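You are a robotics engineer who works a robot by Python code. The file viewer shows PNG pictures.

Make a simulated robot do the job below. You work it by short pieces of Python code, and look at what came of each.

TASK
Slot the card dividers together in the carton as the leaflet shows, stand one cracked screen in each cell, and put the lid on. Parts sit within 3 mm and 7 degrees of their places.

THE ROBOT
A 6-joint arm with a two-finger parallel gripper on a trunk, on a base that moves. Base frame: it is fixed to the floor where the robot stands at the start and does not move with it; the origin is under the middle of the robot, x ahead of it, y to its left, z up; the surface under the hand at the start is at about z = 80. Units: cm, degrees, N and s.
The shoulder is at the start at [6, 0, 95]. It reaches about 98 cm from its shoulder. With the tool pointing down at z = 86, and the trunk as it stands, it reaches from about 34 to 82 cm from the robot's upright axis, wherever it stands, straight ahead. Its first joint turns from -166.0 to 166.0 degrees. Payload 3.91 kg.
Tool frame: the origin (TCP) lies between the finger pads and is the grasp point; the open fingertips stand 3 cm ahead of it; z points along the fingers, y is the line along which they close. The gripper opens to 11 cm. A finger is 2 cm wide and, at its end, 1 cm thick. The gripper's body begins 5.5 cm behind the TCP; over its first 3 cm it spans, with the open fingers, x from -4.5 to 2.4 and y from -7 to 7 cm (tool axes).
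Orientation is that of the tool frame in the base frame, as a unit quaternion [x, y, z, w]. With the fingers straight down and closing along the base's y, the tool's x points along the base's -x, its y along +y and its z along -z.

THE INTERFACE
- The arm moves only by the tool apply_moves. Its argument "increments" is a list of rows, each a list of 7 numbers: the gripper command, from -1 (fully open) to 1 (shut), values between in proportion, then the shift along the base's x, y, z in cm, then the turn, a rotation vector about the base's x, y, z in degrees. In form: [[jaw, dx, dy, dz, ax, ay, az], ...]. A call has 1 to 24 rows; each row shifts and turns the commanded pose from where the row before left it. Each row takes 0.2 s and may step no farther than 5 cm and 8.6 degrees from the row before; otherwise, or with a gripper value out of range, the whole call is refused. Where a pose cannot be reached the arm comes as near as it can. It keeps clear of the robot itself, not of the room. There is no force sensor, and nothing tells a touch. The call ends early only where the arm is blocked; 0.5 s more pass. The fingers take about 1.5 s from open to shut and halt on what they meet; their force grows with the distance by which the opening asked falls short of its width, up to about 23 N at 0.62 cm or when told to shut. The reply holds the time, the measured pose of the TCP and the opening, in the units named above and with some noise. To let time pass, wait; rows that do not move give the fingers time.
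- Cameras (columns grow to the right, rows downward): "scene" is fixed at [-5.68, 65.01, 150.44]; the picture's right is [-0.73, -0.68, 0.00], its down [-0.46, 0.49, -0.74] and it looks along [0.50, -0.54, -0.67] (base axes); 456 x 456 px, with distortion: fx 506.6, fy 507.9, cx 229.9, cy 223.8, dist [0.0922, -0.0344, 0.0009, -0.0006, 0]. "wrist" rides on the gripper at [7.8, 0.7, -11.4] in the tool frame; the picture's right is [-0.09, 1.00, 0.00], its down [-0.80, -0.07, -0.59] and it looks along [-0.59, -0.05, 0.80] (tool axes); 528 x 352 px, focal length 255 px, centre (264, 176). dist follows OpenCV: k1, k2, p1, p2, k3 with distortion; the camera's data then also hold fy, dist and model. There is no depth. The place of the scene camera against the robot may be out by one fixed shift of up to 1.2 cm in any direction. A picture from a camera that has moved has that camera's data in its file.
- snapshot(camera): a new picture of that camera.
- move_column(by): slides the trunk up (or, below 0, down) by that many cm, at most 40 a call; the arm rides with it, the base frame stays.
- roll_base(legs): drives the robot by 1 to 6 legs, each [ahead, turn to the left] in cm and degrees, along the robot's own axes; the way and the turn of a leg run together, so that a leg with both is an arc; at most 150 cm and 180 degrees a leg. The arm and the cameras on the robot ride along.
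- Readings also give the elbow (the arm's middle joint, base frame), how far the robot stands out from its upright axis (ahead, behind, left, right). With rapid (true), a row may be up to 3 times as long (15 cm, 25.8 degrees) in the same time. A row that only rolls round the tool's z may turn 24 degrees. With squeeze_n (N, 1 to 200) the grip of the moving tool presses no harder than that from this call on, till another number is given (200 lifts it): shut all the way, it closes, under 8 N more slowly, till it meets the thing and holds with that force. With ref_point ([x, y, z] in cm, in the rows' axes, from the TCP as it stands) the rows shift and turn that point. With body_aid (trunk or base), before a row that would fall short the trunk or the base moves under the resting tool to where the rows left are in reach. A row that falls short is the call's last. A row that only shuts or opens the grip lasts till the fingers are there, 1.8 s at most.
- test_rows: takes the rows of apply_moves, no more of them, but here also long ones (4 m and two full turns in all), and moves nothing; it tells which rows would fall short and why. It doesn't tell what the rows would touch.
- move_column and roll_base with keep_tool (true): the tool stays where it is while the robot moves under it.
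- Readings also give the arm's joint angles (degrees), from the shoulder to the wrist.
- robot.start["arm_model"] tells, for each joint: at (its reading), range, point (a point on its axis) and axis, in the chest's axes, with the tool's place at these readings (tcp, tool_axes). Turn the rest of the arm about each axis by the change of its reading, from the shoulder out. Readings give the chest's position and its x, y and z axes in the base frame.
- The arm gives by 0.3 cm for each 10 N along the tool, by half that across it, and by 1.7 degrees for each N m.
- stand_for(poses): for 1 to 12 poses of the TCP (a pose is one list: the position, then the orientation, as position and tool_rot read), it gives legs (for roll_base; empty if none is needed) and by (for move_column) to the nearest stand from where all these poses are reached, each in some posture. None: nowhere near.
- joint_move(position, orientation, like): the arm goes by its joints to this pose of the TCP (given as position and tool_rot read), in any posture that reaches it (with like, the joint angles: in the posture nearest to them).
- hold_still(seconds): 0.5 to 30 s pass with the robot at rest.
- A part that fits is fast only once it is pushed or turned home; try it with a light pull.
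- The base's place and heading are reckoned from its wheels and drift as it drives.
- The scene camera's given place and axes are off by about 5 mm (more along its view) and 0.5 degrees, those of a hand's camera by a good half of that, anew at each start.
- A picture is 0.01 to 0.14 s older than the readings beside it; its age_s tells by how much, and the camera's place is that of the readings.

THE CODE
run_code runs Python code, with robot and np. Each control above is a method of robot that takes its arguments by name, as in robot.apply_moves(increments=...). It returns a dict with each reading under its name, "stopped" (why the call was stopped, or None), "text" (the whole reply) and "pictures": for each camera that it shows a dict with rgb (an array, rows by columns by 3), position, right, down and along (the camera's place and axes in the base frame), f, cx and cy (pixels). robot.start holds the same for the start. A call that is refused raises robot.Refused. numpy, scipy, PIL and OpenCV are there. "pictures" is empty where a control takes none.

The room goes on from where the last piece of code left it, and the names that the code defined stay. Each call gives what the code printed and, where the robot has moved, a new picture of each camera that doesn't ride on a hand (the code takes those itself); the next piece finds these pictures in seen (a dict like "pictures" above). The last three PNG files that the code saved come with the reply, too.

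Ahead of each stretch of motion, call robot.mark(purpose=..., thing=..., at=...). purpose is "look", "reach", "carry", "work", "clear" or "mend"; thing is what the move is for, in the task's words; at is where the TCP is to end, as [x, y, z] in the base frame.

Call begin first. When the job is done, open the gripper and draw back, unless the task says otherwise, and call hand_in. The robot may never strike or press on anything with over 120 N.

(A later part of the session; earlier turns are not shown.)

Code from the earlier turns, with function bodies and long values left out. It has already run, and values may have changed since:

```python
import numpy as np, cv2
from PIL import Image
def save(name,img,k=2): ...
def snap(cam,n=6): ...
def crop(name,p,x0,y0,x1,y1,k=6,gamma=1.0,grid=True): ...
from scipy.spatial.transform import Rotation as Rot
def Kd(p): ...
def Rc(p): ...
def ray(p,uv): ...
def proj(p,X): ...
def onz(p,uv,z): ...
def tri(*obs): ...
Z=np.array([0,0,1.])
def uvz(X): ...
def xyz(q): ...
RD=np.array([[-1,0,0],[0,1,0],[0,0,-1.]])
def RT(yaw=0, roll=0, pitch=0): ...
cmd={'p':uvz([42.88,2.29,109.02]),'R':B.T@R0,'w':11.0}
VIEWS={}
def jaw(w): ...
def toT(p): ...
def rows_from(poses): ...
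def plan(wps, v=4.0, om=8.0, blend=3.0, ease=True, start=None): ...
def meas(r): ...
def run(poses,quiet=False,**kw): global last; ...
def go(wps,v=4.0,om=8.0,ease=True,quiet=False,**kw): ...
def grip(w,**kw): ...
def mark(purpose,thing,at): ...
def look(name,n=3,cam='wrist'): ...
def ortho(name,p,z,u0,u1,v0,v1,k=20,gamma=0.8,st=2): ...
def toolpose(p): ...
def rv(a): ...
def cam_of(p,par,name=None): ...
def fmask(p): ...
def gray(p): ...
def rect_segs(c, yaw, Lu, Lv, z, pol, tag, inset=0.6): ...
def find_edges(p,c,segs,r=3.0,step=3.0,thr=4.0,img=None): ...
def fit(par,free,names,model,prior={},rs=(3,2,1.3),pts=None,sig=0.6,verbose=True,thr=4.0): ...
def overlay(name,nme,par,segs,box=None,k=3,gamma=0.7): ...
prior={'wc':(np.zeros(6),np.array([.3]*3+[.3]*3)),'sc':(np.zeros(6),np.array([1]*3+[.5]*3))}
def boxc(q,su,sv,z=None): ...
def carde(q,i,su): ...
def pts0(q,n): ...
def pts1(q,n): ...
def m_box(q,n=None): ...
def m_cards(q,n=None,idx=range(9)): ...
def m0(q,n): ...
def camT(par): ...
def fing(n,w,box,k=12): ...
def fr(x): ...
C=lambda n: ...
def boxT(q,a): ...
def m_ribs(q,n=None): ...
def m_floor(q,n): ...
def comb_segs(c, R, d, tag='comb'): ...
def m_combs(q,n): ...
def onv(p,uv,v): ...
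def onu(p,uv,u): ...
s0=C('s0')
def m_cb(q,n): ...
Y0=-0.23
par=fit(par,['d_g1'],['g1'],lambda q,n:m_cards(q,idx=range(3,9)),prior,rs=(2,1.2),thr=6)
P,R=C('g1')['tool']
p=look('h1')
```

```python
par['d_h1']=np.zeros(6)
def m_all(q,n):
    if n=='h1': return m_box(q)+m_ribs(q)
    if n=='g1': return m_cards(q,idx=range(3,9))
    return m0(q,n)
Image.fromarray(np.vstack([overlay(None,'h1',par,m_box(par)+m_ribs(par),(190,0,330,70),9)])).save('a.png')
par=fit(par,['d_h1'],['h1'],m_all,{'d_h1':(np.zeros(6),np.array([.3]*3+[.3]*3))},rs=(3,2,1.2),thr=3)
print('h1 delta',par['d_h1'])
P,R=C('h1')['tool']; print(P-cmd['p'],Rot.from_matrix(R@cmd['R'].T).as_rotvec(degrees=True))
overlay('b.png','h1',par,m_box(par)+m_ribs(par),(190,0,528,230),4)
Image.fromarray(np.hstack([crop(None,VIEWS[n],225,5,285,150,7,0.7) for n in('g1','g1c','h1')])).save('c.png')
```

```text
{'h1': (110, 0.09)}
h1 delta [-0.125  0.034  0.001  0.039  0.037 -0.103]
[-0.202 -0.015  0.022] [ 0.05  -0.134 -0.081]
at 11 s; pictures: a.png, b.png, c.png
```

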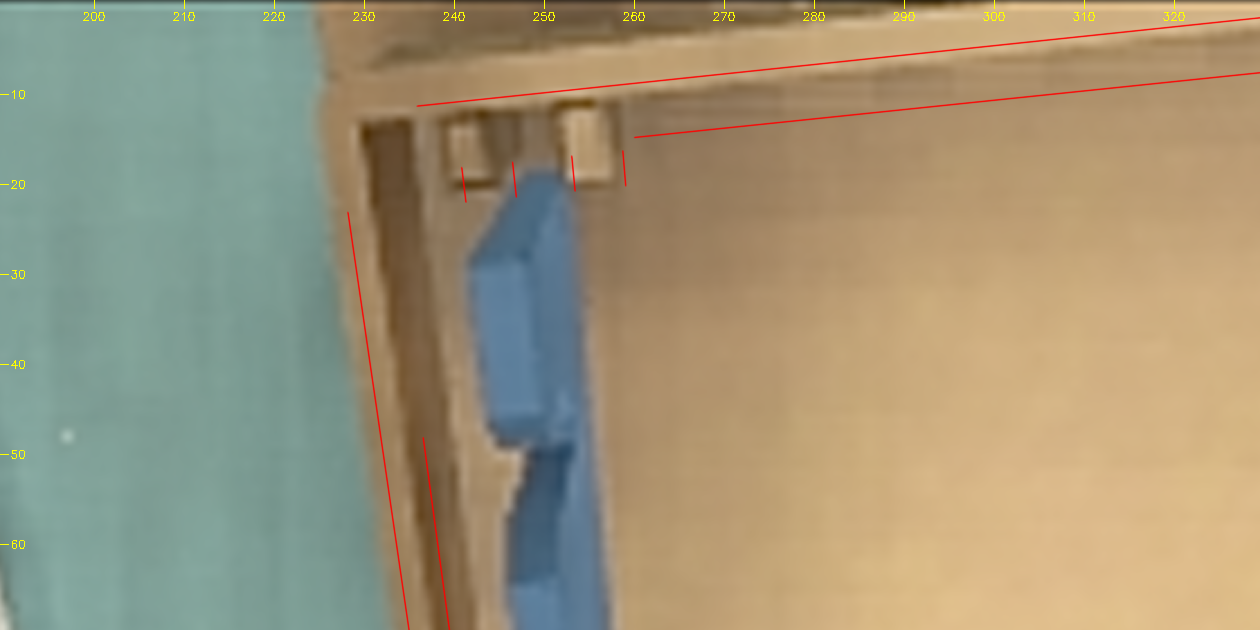

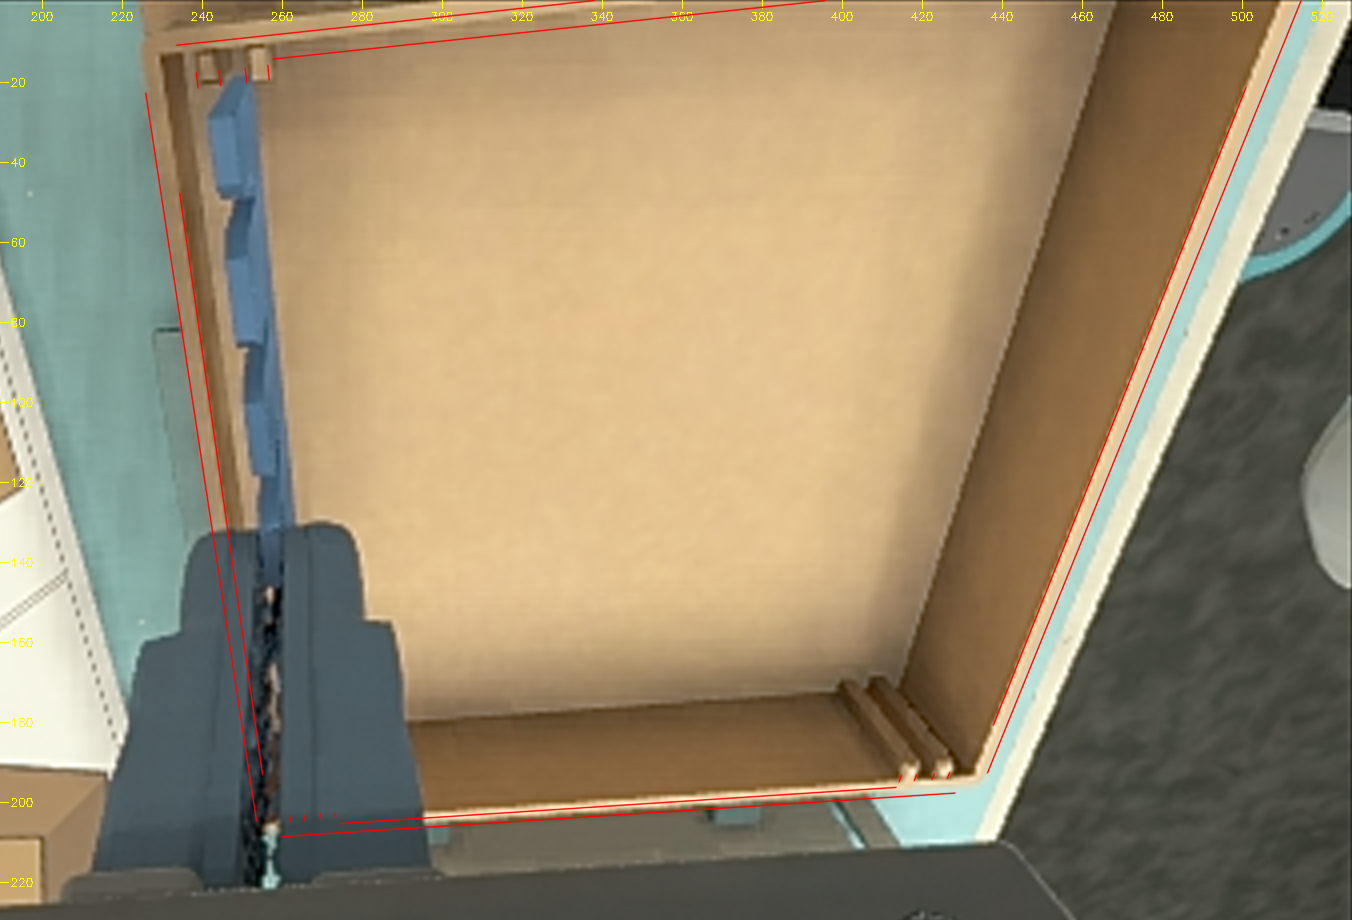

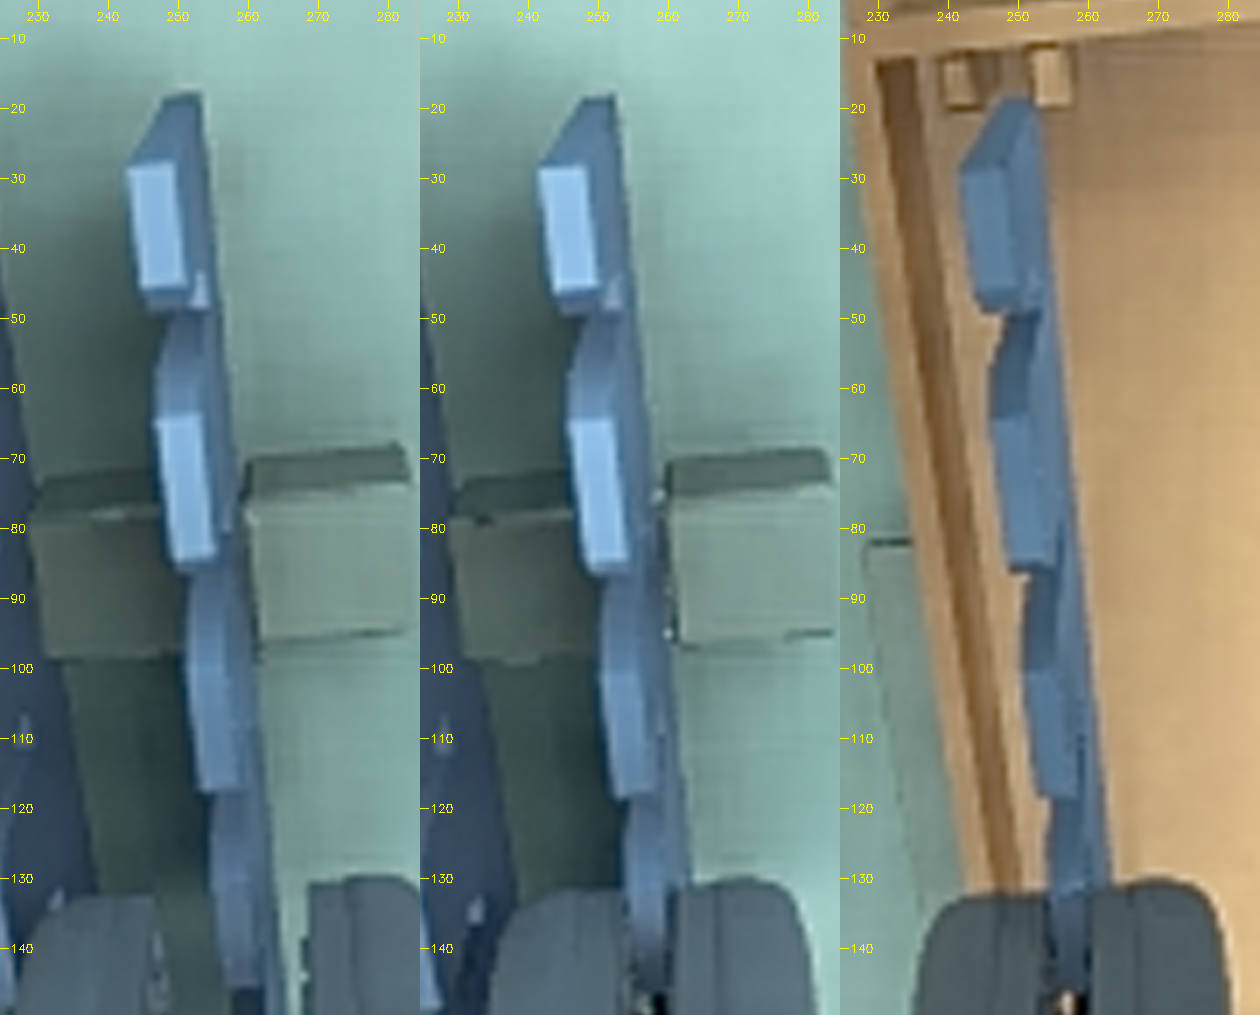

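```python
def ribc(q,su,sv,k):
    r=q['ribs']; Li=q['boxd'][1]/2-q['boxd'][2]; return boxT(q,[su*r[0]+k*r[1],sv*(Li-r[3]/2),r[4]])
def pts2(q,n):
    if n!='h1': return []
    Lu=q['boxd'][0]/2-q['boxd'][2]; Lv=q['boxd'][1]/2-q['boxd'][2]; z=q['box'][3]
    return [(boxT(q,[Lu,-Lv,z]),(229.5,12.8)),(boxc(q,-1,1),(435.8,195.5)),(ribc(q,1,-1,1),(241.5,16.5)),(ribc(q,1,-1,-1),(255,15.5)),(ribc(q,-1,1,1),(416.7,191.7)),(ribc(q,-1,1,-1),(425.3,191.3))]
wide=(np.zeros(6),np.array([.3]*3+[.3]*3))
par=fit(par,['d_h1'],['h1'],None,{'d_h1':wide},rs=(0,),pts=pts2); print(par['d_h1'])
par=fit(par,['d_h1'],['h1'],m_all,{'d_h1':wide},rs=(1.5,1.2),thr=3); print(par['d_h1'])
P,R=C('h1')['tool']; print(P-cmd['p'],Rot.from_matrix(R@cmd['R'].T).as_rotvec(degrees=True))
overlay('b.png','h1',par,m_box(par)+m_ribs(par),(190,0,528,230),4)
names=['s0','w0','w1','w2','w3','g1','h1']
free=['wc','sc','box','boxd','cardd','cards','ribs']+['d_'+n for n in names[1:]]
pr=dict(prior); pr['wc']=(prior['wc'][0],np.array([.1,.02,.1,.3,.3,.3]))
def m_all(q,n):
    if n=='h1': return m_box(q)+m_ribs(q)
    if n=='g1': return m_cards(q,idx=range(3,9))
    return m0(q,n)+(m_ribs(q) if n in('w0','w1','w2') else [])
par2=fit(par,free,names,m_all,pr,rs=(1.3,1.0),thr=4)
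for k in free: print(k,par2[k].T, fit.sd[k].T if k in('wc','box') else '')
```

```text
{'ph1': (12, 0.45)}
[-0.076  0.2    0.053  0.115  0.082 -0.166]
{'h1': (120, 0.08)}
[-0.128  0.249  0.006  0.078  0.012 -0.132]
[-0.206  0.199  0.028] [ 0.089 -0.159 -0.11 ]
{'s0': (741, 0.16), 'w0': (538, 0.09), 'w1': (1124, 0.08), 'w2': (962, 0.14), 'w3': (795, 0.07), 'g1': (394, 0.14), 'h1': (121, 0.09)}
wc [-0.028  0.22   0.351 -0.062  0.222  0.112] [0.037 0.018 0.099 0.038 0.047 0.054]
sc [0.569 0.562 0.128 0.065 0.249 0.084] 
box [47.518  5.828 -0.273 85.432] [0.029 0.025 0.056 0.102]
boxd [18.246 17.438  0.322] 
cardd [17.494  0.347 86.642] 
cards [[47.565 47.571 47.573 47.589 47.616 47.608 47.618 47.629 47.631]
 [18.137 20.184 22.231 24.277 26.324 28.374 30.421 32.468 34.514]
 [-0.269 -0.247 -0.243 -0.242 -0.261 -0.253 -0.243 -0.244 -0.243]] 
ribs [ 7.676  0.414  0.362  0.38  85.324] 
d_w0 [ 0.006  0.006 -0.004 -0.002 -0.016 -0.013] 
d_w1 [ 0.034 -0.059  0.029  0.013 -0.007 -0.022] 
d_w2 [-0.033  0.013 -0.032 -0.03  -0.014  0.026] 
d_w3 [-0.035  0.023  0.002  0.05   0.049  0.024] 
d_g1 [ 0.015 -0.022  0.009  0.013  0.026  0.037] 
d_h1 [ 0.008  0.034 -0.003  0.01  -0.008 -0.034]
at 11 s; pictures: b.png
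```

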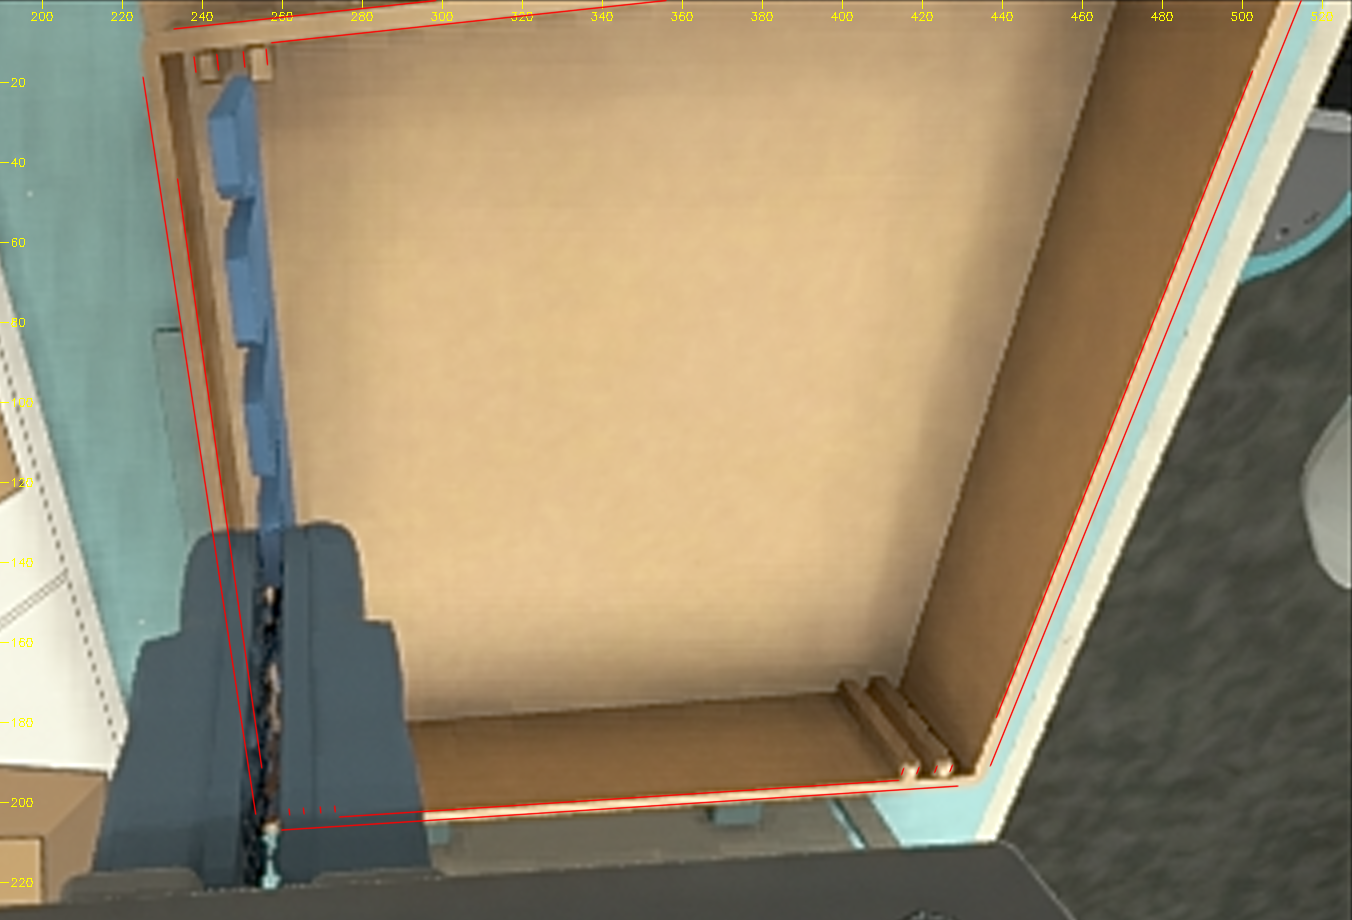

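```python
par=par2; prior['wc']=(par['wc'].copy(),np.array([.03,.02,.08,.05,.05,.05]))
par['combs'][:,0]+=0.16; par['combs'][:,1]-=0.01; par['combz']-=0.04; par['floor']-=0.04; par['cb']-=0.04
def blue(n):
    VIEWS[n+'b']=dict(VIEWS[n]); gray(VIEWS[n+'b']); rgb=VIEWS[n]['rgb']; VIEWS[n+'b']['g']=np.clip(2*rgb[...,2]-1.5*rgb[...,0]+60,0,400)
    if 'd_'+n in par: par['d_'+n+'b']=par['d_'+n]
    return n+'b'
def inhand(q,n):
    # part frame (along, across, up) at the centre of its top edge, in table axes
    P,R=cam_of(VIEWS[n],q,n)['tool']; h=q['hand']
    return P+R@h[:3],R@rv(h[3:])@RD
def m_heldcomb(q,n):
    c,R=inhand(q,n); s=comb_segs(c,R,q['combd'])
    s=[a for a in s if ((a[1]-c)@R[:,0])<-3.2]
    H=5.38; L=q['combd'][0]/2
    s.append(('bot',c+R@[-L+.3,.16,-H],c+R@[-1,.16,-H],R@[0,-1,0])); s.append(('end',c+R@[-L,-.1,-H],c+R@[-L,.1,-H],R@[1,0,0]))
    return s
par['hand']=np.array([-1.75,0,2.2,0,0,0.])
prior['hand']=(par['hand'].copy(),np.array([.3,.05,.05,.2,.2,.2]))
par=fit(par,['hand'],[blue('g1c')],m_heldcomb,prior,rs=(2,1.2),thr=6); print(par['hand'],fit.sd['hand'])
c,R=inhand(par,'h1'); bot=c-5.38*R[:,2]; tgt=boxT(par,[par['ribs'][0],0,0])
print('bottom centre',bot,'target',tgt,'rot err',Rot.from_matrix(R@rv([0,0,par['box'][2]+90]).T).as_rotvec(degrees=True))
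Image.fromarray(np.hstack([overlay(None,'g1c',par,m_heldcomb(par,'g1c'),(225,5,285,150),8),overlay(None,'h1',par,m_heldcomb(par,'h1')+m_ribs(par)+m_box(par),(225,5,285,150),8)])).save('a.png')
c_,R_=inhand(par,'h1'); sg=comb_segs(c_,R_,par['combd'])+[('b',c_+R_@[-8.29,.15,-5.38],c_+R_@[8.29,.15,-5.38],Z),('b',c_+R_@[8.29,.15,0],c_+R_@[8.29,.15,-5.38],Z),('b',c_+R_@[-8.29,.15,0],c_+R_@[-8.29,.15,-5.38],Z)]
overlay('b.png','h1s',par,sg+m_box(par),(140,155,230,245),11)
```

```text
{'g1cb': (63, 0.18)}
[-1.865 -0.025  2.202  0.588 -0.019  0.056] [0.016 0.015 0.045 0.101 0.199 0.129]
bottom centre [55.072  5.983 86.238] target [55.194  5.791  0.   ] rot err [ 0.037 -0.767 -0.024]
at 11 s; pictures: a.png, b.png
```

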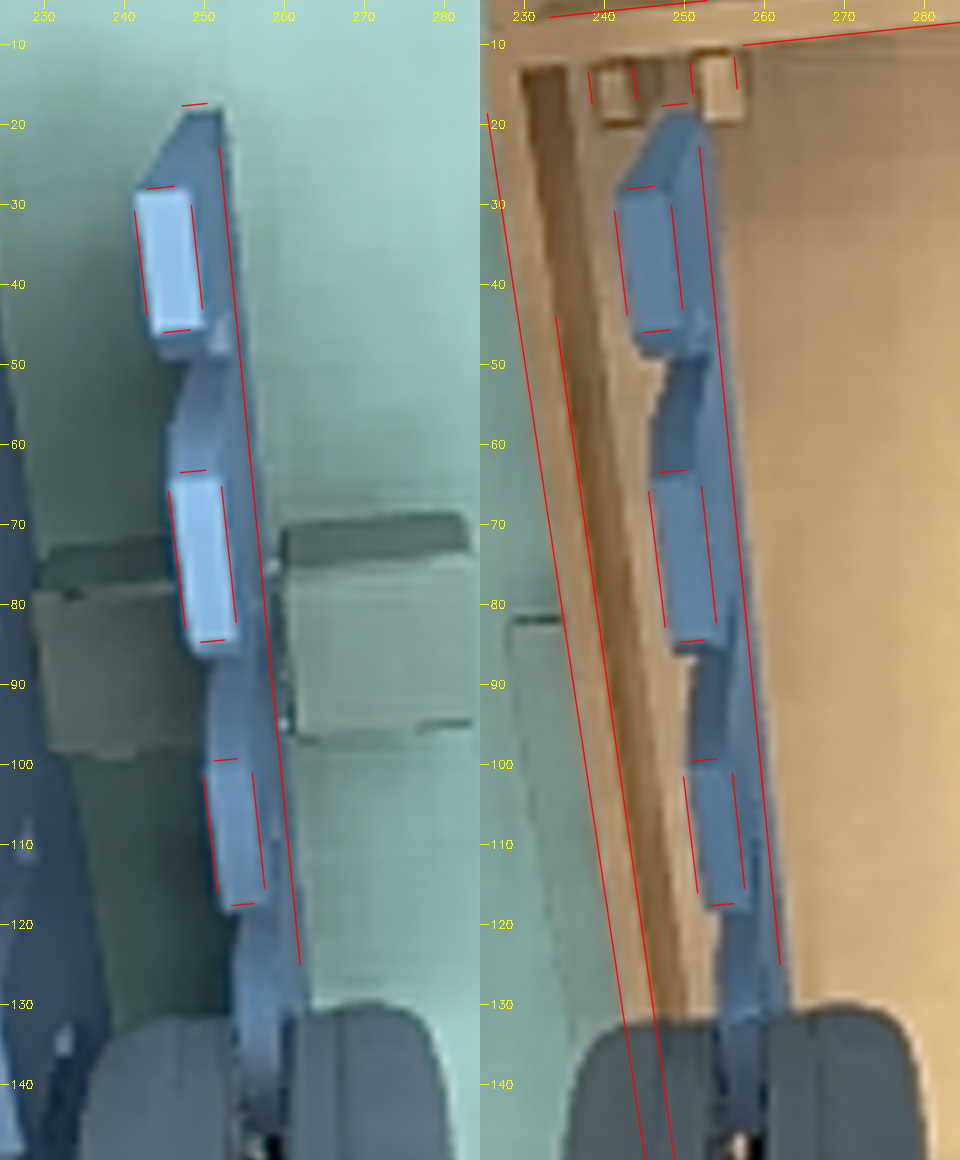

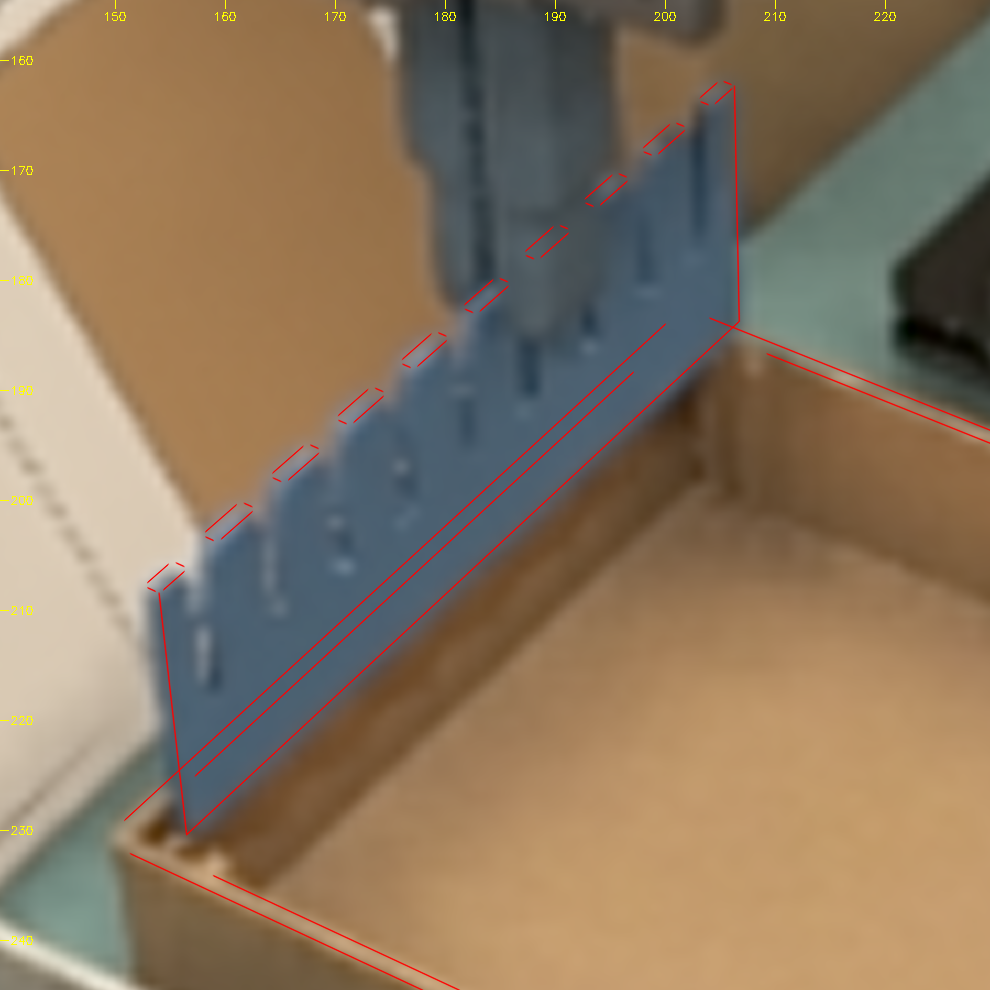

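```python
par['hand'][3]=0.0
go([(cmd['p']+[0.17,-0.19,-0.55],None,None,1.0)])
def loc(n,model,thr=3,rs=(2,1.2)):
    global par
    par['d_'+n]=np.zeros(6)
    par=fit(par,['d_'+n],[n],model,{'d_'+n:(np.zeros(6),np.array([.07,.07,.05,.1,.1,.12]))},rs=rs,thr=thr)
    P,R=C(n)['tool']; c=VIEWS[n]['cmd']; print(n,'true-cmd',P-c['p'],Rot.from_matrix(R@c['R'].T).as_rotvec(degrees=True),'delta',par['d_'+n]); return P,R
look('h2'); loc('h2',lambda q,n:m_box(q)+m_ribs(q))
c,R=inhand(par,'h2'); bot=c-5.38*R[:,2]
print('bottom centre',bot,'target',tgt,'rot err',Rot.from_matrix(R@rv([0,0,par['box'][2]+90]).T).as_rotvec(degrees=True))
crop('a.png',VIEWS['h2'],220,0,290,60,14,0.7)
```

```text
t 11.9 at [55.279  3.87  93.17 ] err [ 0.079 -0.07  -0.08 ] rot err [-0.089 -0.073  0.003] w 0.21 J [-16.9, 19.4, 0.0, 104.8, 0.0, 55.7, -83.9]
{'h2': (128, 0.08)}
h2 true-cmd [ 0.058 -0.019  0.095] [ 0.043  0.03  -0.07 ] delta [-0.069  0.054  0.098  0.027  0.129 -0.014]
bottom centre [55.289  5.793 85.764] target [55.194  5.791  0.   ] rot err [ 0.062  0.03  -0.083]
at 12 s; pictures: scene, a.png
```

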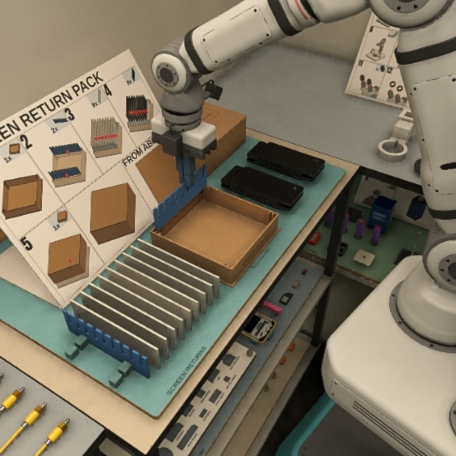

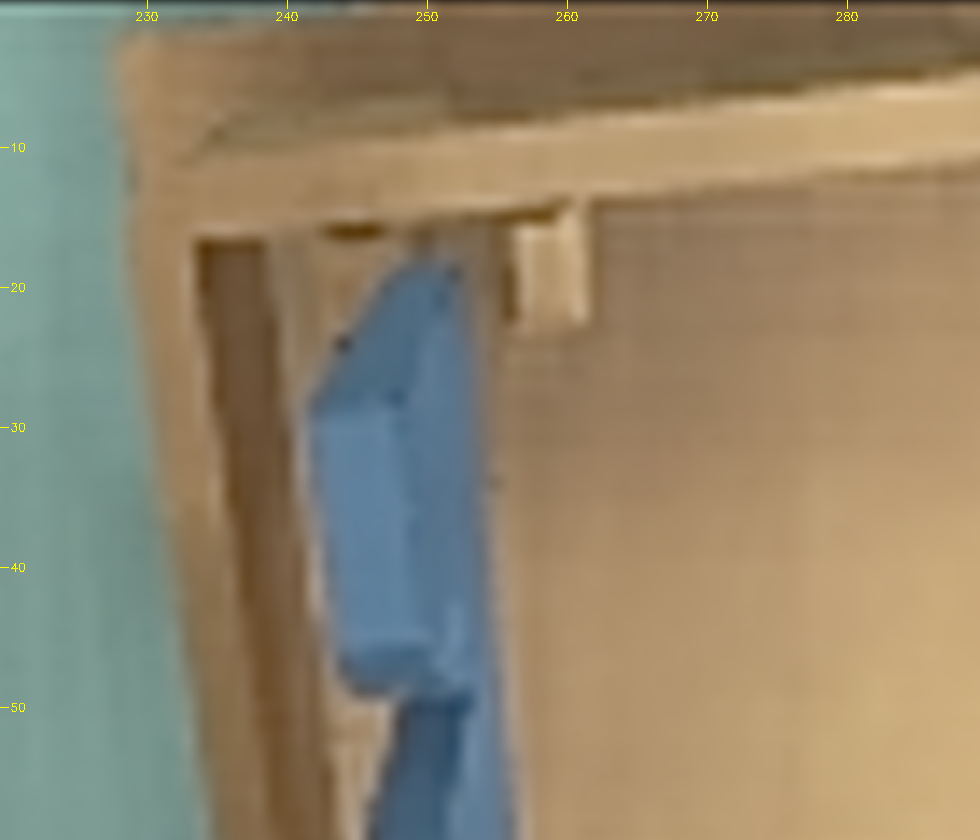

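```python
p0=cmd['p'].copy()
go([(p0+[-0.07,0,-0.3],None,None,0.4),(p0+[-0.07,0,-1.3],None,None,0.6)])
look('h3'); loc('h3',lambda q,n:m_box(q)+m_ribs(q))
crop('a.png',VIEWS['h3'],220,0,290,60,14,0.7)
```

```text
t 13.0 at [55.167  3.973 91.88 ] err [ 0.037  0.033 -0.07 ] rot err [-0.089 -0.073  0.003] w 0.21 J [-17.0, 20.2, 0.0, 105.9, 0.0, 53.8, -83.8]
{'h3': (127, 0.11)}
h3 true-cmd [ 0.035 -0.015  0.082] [ 0.008 -0.003 -0.097] delta [-0.039 -0.056  0.072  0.002  0.093 -0.061]
at 13 s; pictures: scene, a.png
```

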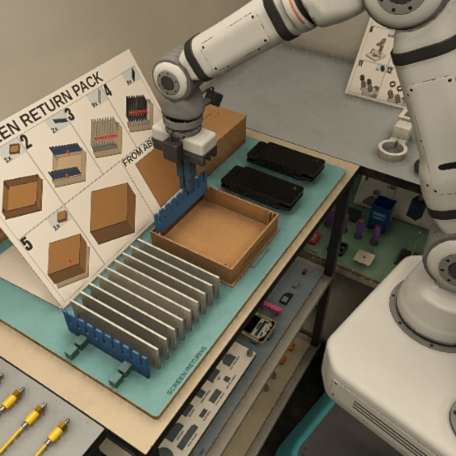

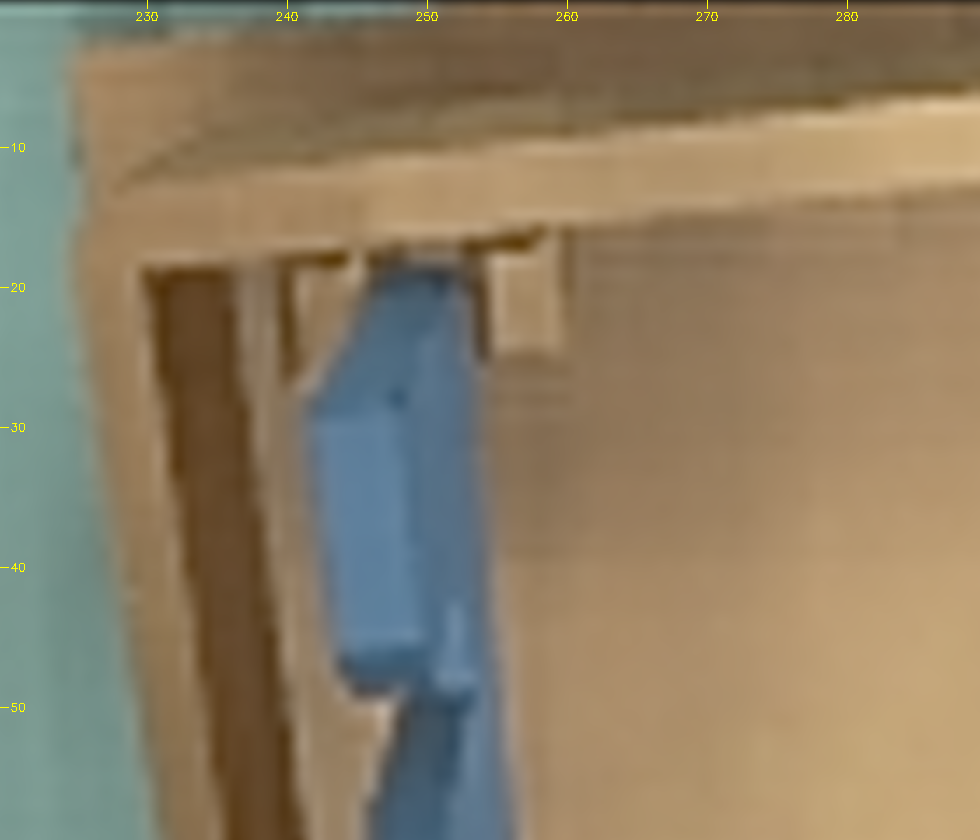

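```python
p0=cmd['p'].copy()
mark('work','blue comb divider',p0+[0,0,-3.1])
go([(p0+[0,0,-2.5],None,None,1.2),(p0+[0,0,-3.1],None,None,0.4)])
look('h4'); loc('h4',lambda q,n:m_box(q)+m_ribs(q))
crop('a.png',VIEWS['h4'],220,0,290,60,14,0.7)
c,R=inhand(par,'h4'); print(c)
```

```text
t 14.2 at [55.214  4.005 89.03 ] err [0.084 0.065 0.18 ] rot err [-0.016 -0.161  0.003] w 0.21 J [-17.1, 22.4, 0.0, 107.8, 0.0, 49.6, -83.7]
{'h4': (110, 0.11)}
h4 true-cmd [ 0.029 -0.018  0.255] [ 0.022 -0.163 -0.194] delta [-0.029 -0.092  0.011 -0.01   0.024 -0.131]
[55.205  5.788 86.904]
at 14 s; pictures: scene, a.png
```

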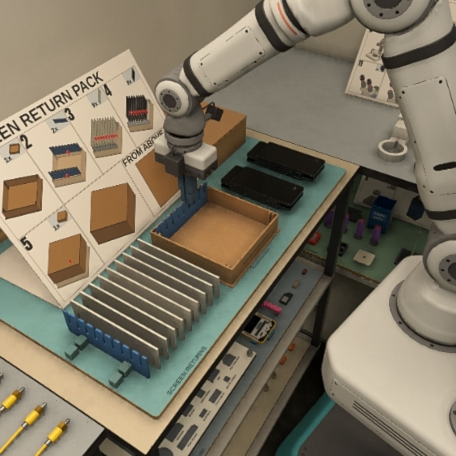

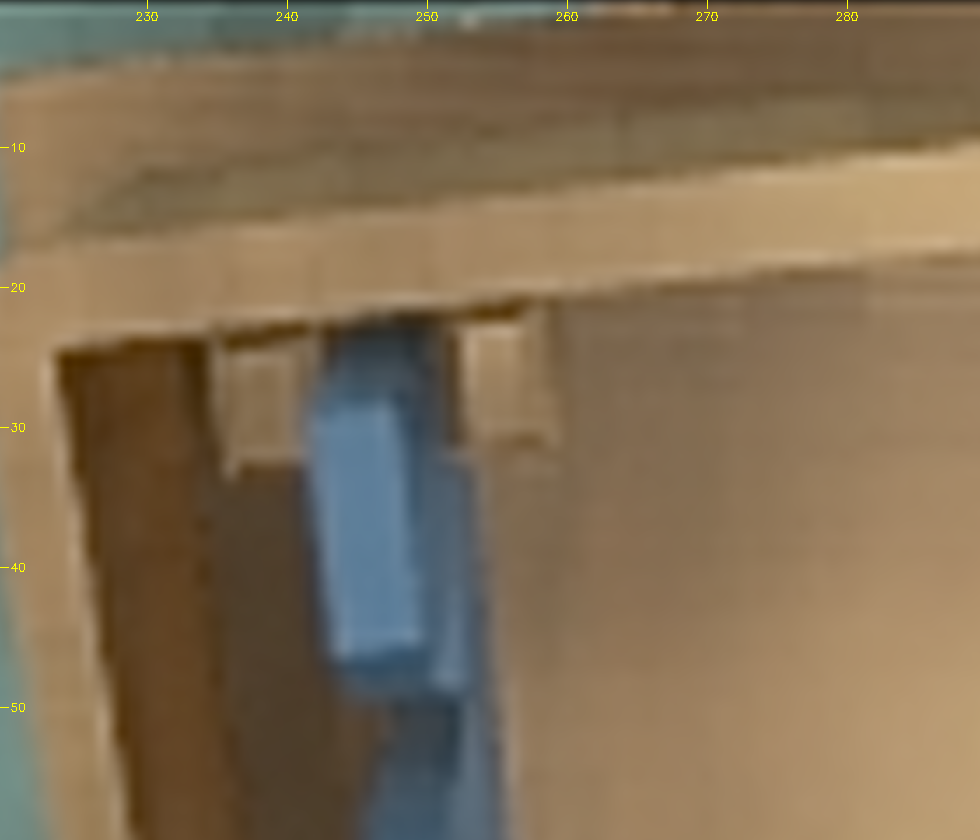

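```python
p0=cmd['p'].copy()
go([(p0+[0,0,0.5],None,None,0.4)])
look('h5'); loc('h5',lambda q,n:m_box(q)+m_ribs(q))
c,R=inhand(par,'h5'); print(c)
Image.fromarray(np.hstack([crop(None,VIEWS[n],225,5,285,150,7,0.7) for n in('h4','h5')])).save('c.png')
```

```text
t 15.1 at [55.145  3.968 89.36 ] err [0.015 0.028 0.01 ] rot err [-0.089 -0.073  0.003] w 0.21 J [-17.1, 22.2, 0.0, 107.5, 0.0, 50.2, -83.7]
{'h5': (114, 0.12)}
h5 true-cmd [ 0.061 -0.014 -0.016] [-0.009 -0.087 -0.175] delta [ 0.044 -0.095 -0.045 -0.013 -0.041 -0.066]
[55.232  5.791 87.132]
at 15 s; pictures: scene, c.png
```

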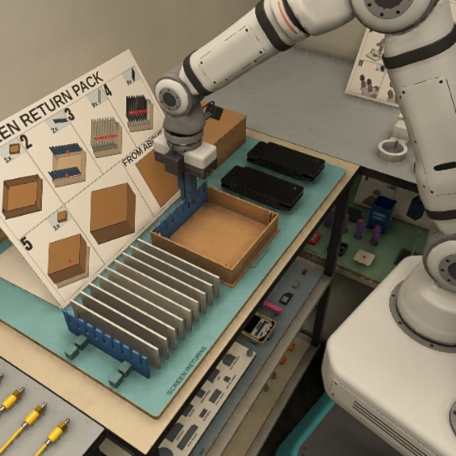

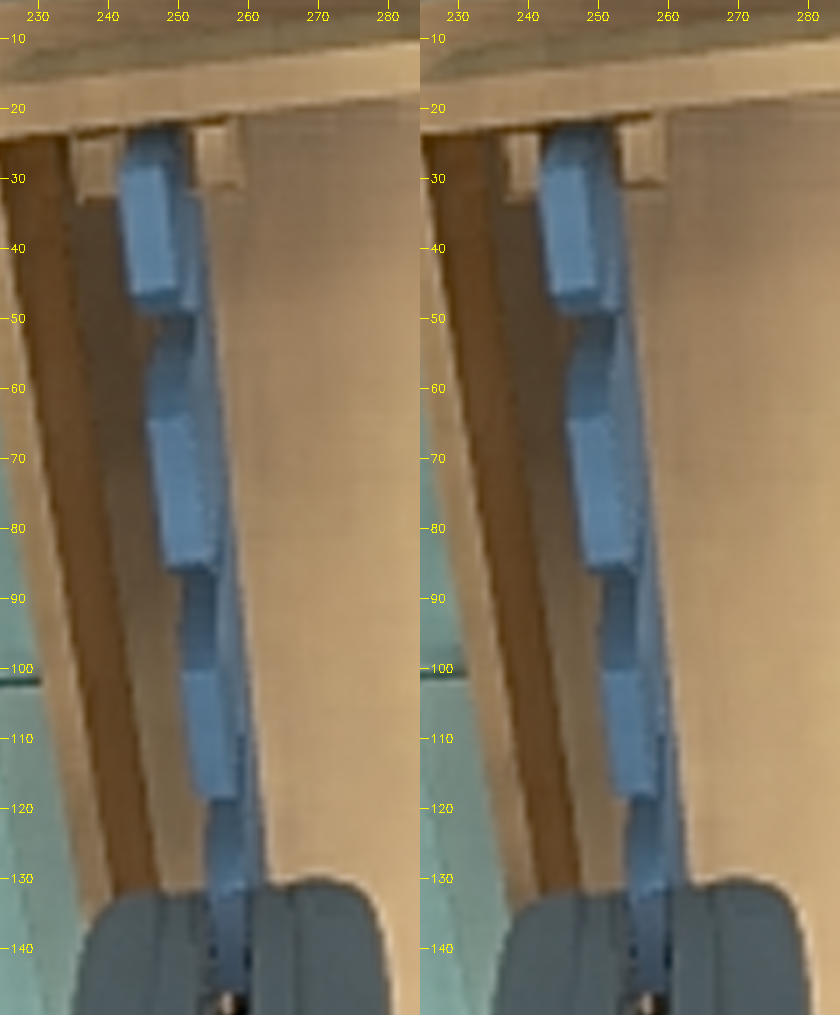

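```python
go([(p0+[0,0,-0.35],None,None,0.4)])
look('h6'); loc('h6',lambda q,n:m_box(q)+m_ribs(q)); print(inhand(par,'h6')[0])
go([(p0+[0,0,0.45],None,None,0.4)])
look('h7'); loc('h7',lambda q,n:m_box(q)+m_ribs(q)); print(inhand(par,'h7')[0])
Image.fromarray(np.hstack([crop(None,VIEWS[n],225,5,285,150,7,0.7) for n in('h5','h6','h7')])).save('c.png')
```

```text
t 16.0 at [55.203  3.793 89.07 ] err [ 0.073 -0.147  0.57 ] rot err [-0.016 -0.161  0.003] w 0.21 J [-16.9, 22.6, 0.0, 107.5, 0.0, 49.7, -83.9]
{'h6': (119, 0.12)}
h6 true-cmd [ 0.057 -0.104  0.608] [ 0.051 -0.17  -0.198] delta [-0.042 -0.033  0.016 -0.006  0.024 -0.154]
[55.232  5.702 86.908]
t 17.1 at [55.134  3.909 89.32 ] err [ 0.004 -0.031  0.02 ] rot err [-0.089 -0.073  0.003] w 0.21 J [-17.0, 22.2, 0.0, 107.7, 0.0, 50.1, -83.8]
{'h7': (121, 0.12)}
h7 true-cmd [-0.049 -0.073  0.005] [ 0.016 -0.092 -0.191] delta [-0.034 -0.054 -0.008 -0.009  0.002 -0.114]
[55.124  5.732 87.103]
at 17 s; pictures: scene, c.png
```

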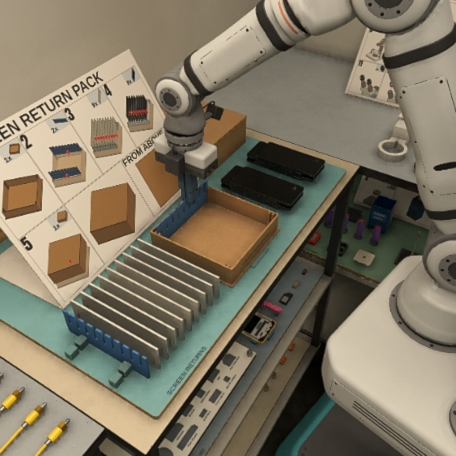

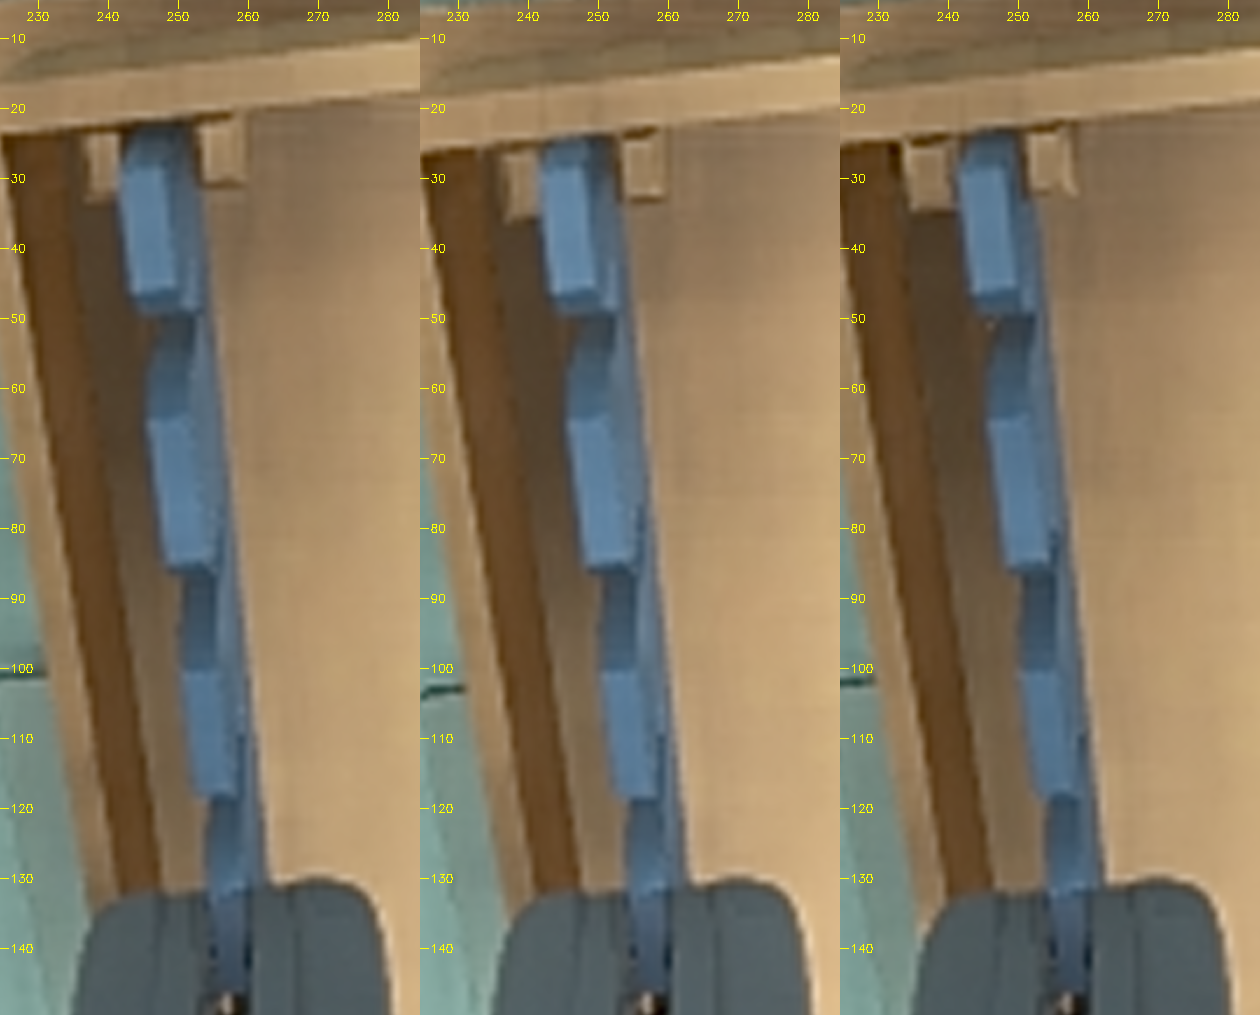

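```python
go([(p0+[0.03,0.05,0.15],None,None,0.4)],quiet=True)
mark('clear','blue comb divider',p0+[0,0,3])
grip(1.1,quiet=True)
cb=par['combs'][0]; Y0=-0.26
mark('reach','blue comb divider',[cb[0]-1.8,cb[1],88.8])
go([(p0+[0,0,3.5],None,None,2.0),([cb[0]-1.8,cb[1]-3,93],RT(Y0)),([cb[0]-1.8,cb[1],91.5],None,None,2.5),([cb[0]-1.8,cb[1],88.8],None,None,1.3)])
look('g2'); loc('g2',lambda q,n:m_cards(q,idx=range(2,9)),thr=6)
print(C('g2')['tool'][0],cb)
overlay('a.png','g2',par,m_combs(par,0)[:40],(150,0,380,230),4)
```

```text
t 22.4 at [45.879 36.673 88.81 ] err [0.051 0.11  0.01 ] rot err [0.011 0.114 0.182] w 1.11 J [-54.3, 29.3, 0.0, 96.7, 0.3, 54.1, 43.2]
{'g2': (446, 0.15)}
g2 true-cmd [ 0.082 -0.025  0.157] [0.1   0.077 0.128] delta [ 0.046 -0.067  0.051  0.046  0.016 -0.032]
[45.91  36.539 88.957] [47.628 36.564 -0.177]
at 22 s; pictures: scene, a.png
```

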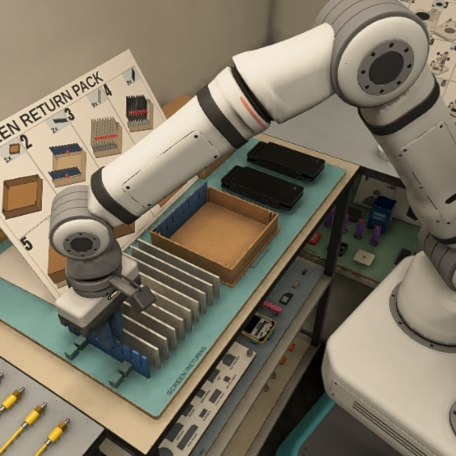

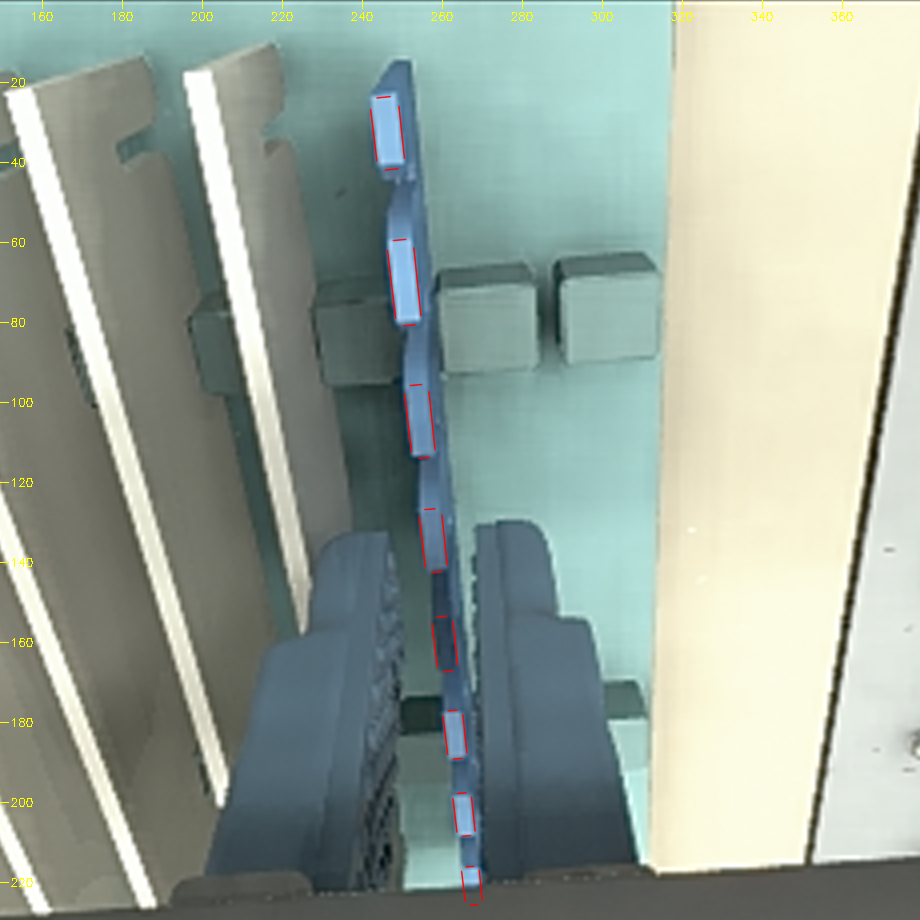

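```python
grip(0.0)
look('g2c')
par['hand']=np.array([-1.72,-0.02,2.33,0,0,0.]); prior['hand']=(par['hand'].copy(),np.array([.3,.05,.05,.02,.1,.2]))
def m_heldcomb(q,n):
    c,R=inhand(q,n); s=comb_segs(c,R,q['combd'])
    return [a for a in s if ((a[1]-c)@R[:,0])<-3.2]
par=fit(par,['hand'],[blue('g2c')],m_heldcomb,prior,rs=(2,1.2),thr=6); print(par['hand'])
tgt=boxT(par,[-par['ribs'][0],0,0]); Rg=RT(par['box'][2]+90); h=par['hand']
pt=tgt+[0,0,85.95+5.38]-Rg@h[:3]; print(pt)
mark('carry','blue comb divider',pt-[0,0,4.4])
p0=cmd['p'].copy()
go([(p0+[0,0,2.2],None,None,1.5),(p0+[0,0,7],None,None,3),([41,10,96],RT(Y0+80)),(pt+[0,0,1.2],Rg),(pt,None,None,1.2)])
look('h8'); loc('h8',lambda q,n:m_box(q)+m_ribs(q))
c,R=inhand(par,'h8'); bot=c-5.38*R[:,2]
print('bottom centre',bot,'target',tgt,'rot err',Rot.from_matrix(R@rv([0,0,par['box'][2]+90]).T).as_rotvec(degrees=True))
crop('a.png',VIEWS['h8'],220,0,290,60,14,0.7); overlay('b.png','h8',par,m_box(par)+m_ribs(par),(0,0,330,230),3.5)
```

```text
t 23.0 at [45.898 36.67  88.8  ] err [0.07  0.106 0.   ] rot err [0.011 0.114 0.182] w 0.24 J [-54.3, 29.3, 0.0, 96.7, 0.3, 54.1, 43.1]
{'g2cb': (32, 0.21)}
[-1.675 -0.022  2.322 -0.     0.001  0.043]
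[39.812  4.19  93.652]
t 26.8 at [39.877  4.059 93.64 ] err [ 0.065 -0.131 -0.012] rot err [ 0.     0.    -0.115] w 0.23 J [-19.9, -0.3, 0.0, 130.2, -0.2, 50.1, -80.7]
{'h8': (274, 0.23)}
h8 true-cmd [ 0.019 -0.199 -0.043] [-0.067  0.093 -0.277] delta [-0.087 -0.052 -0.059 -0.032  0.117 -0.083]
bottom centre [39.857  5.656 85.905] target [39.842  5.864  0.   ] rot err [-0.067  0.093 -0.32 ]
at 27 s; pictures: scene, a.png, b.png
```

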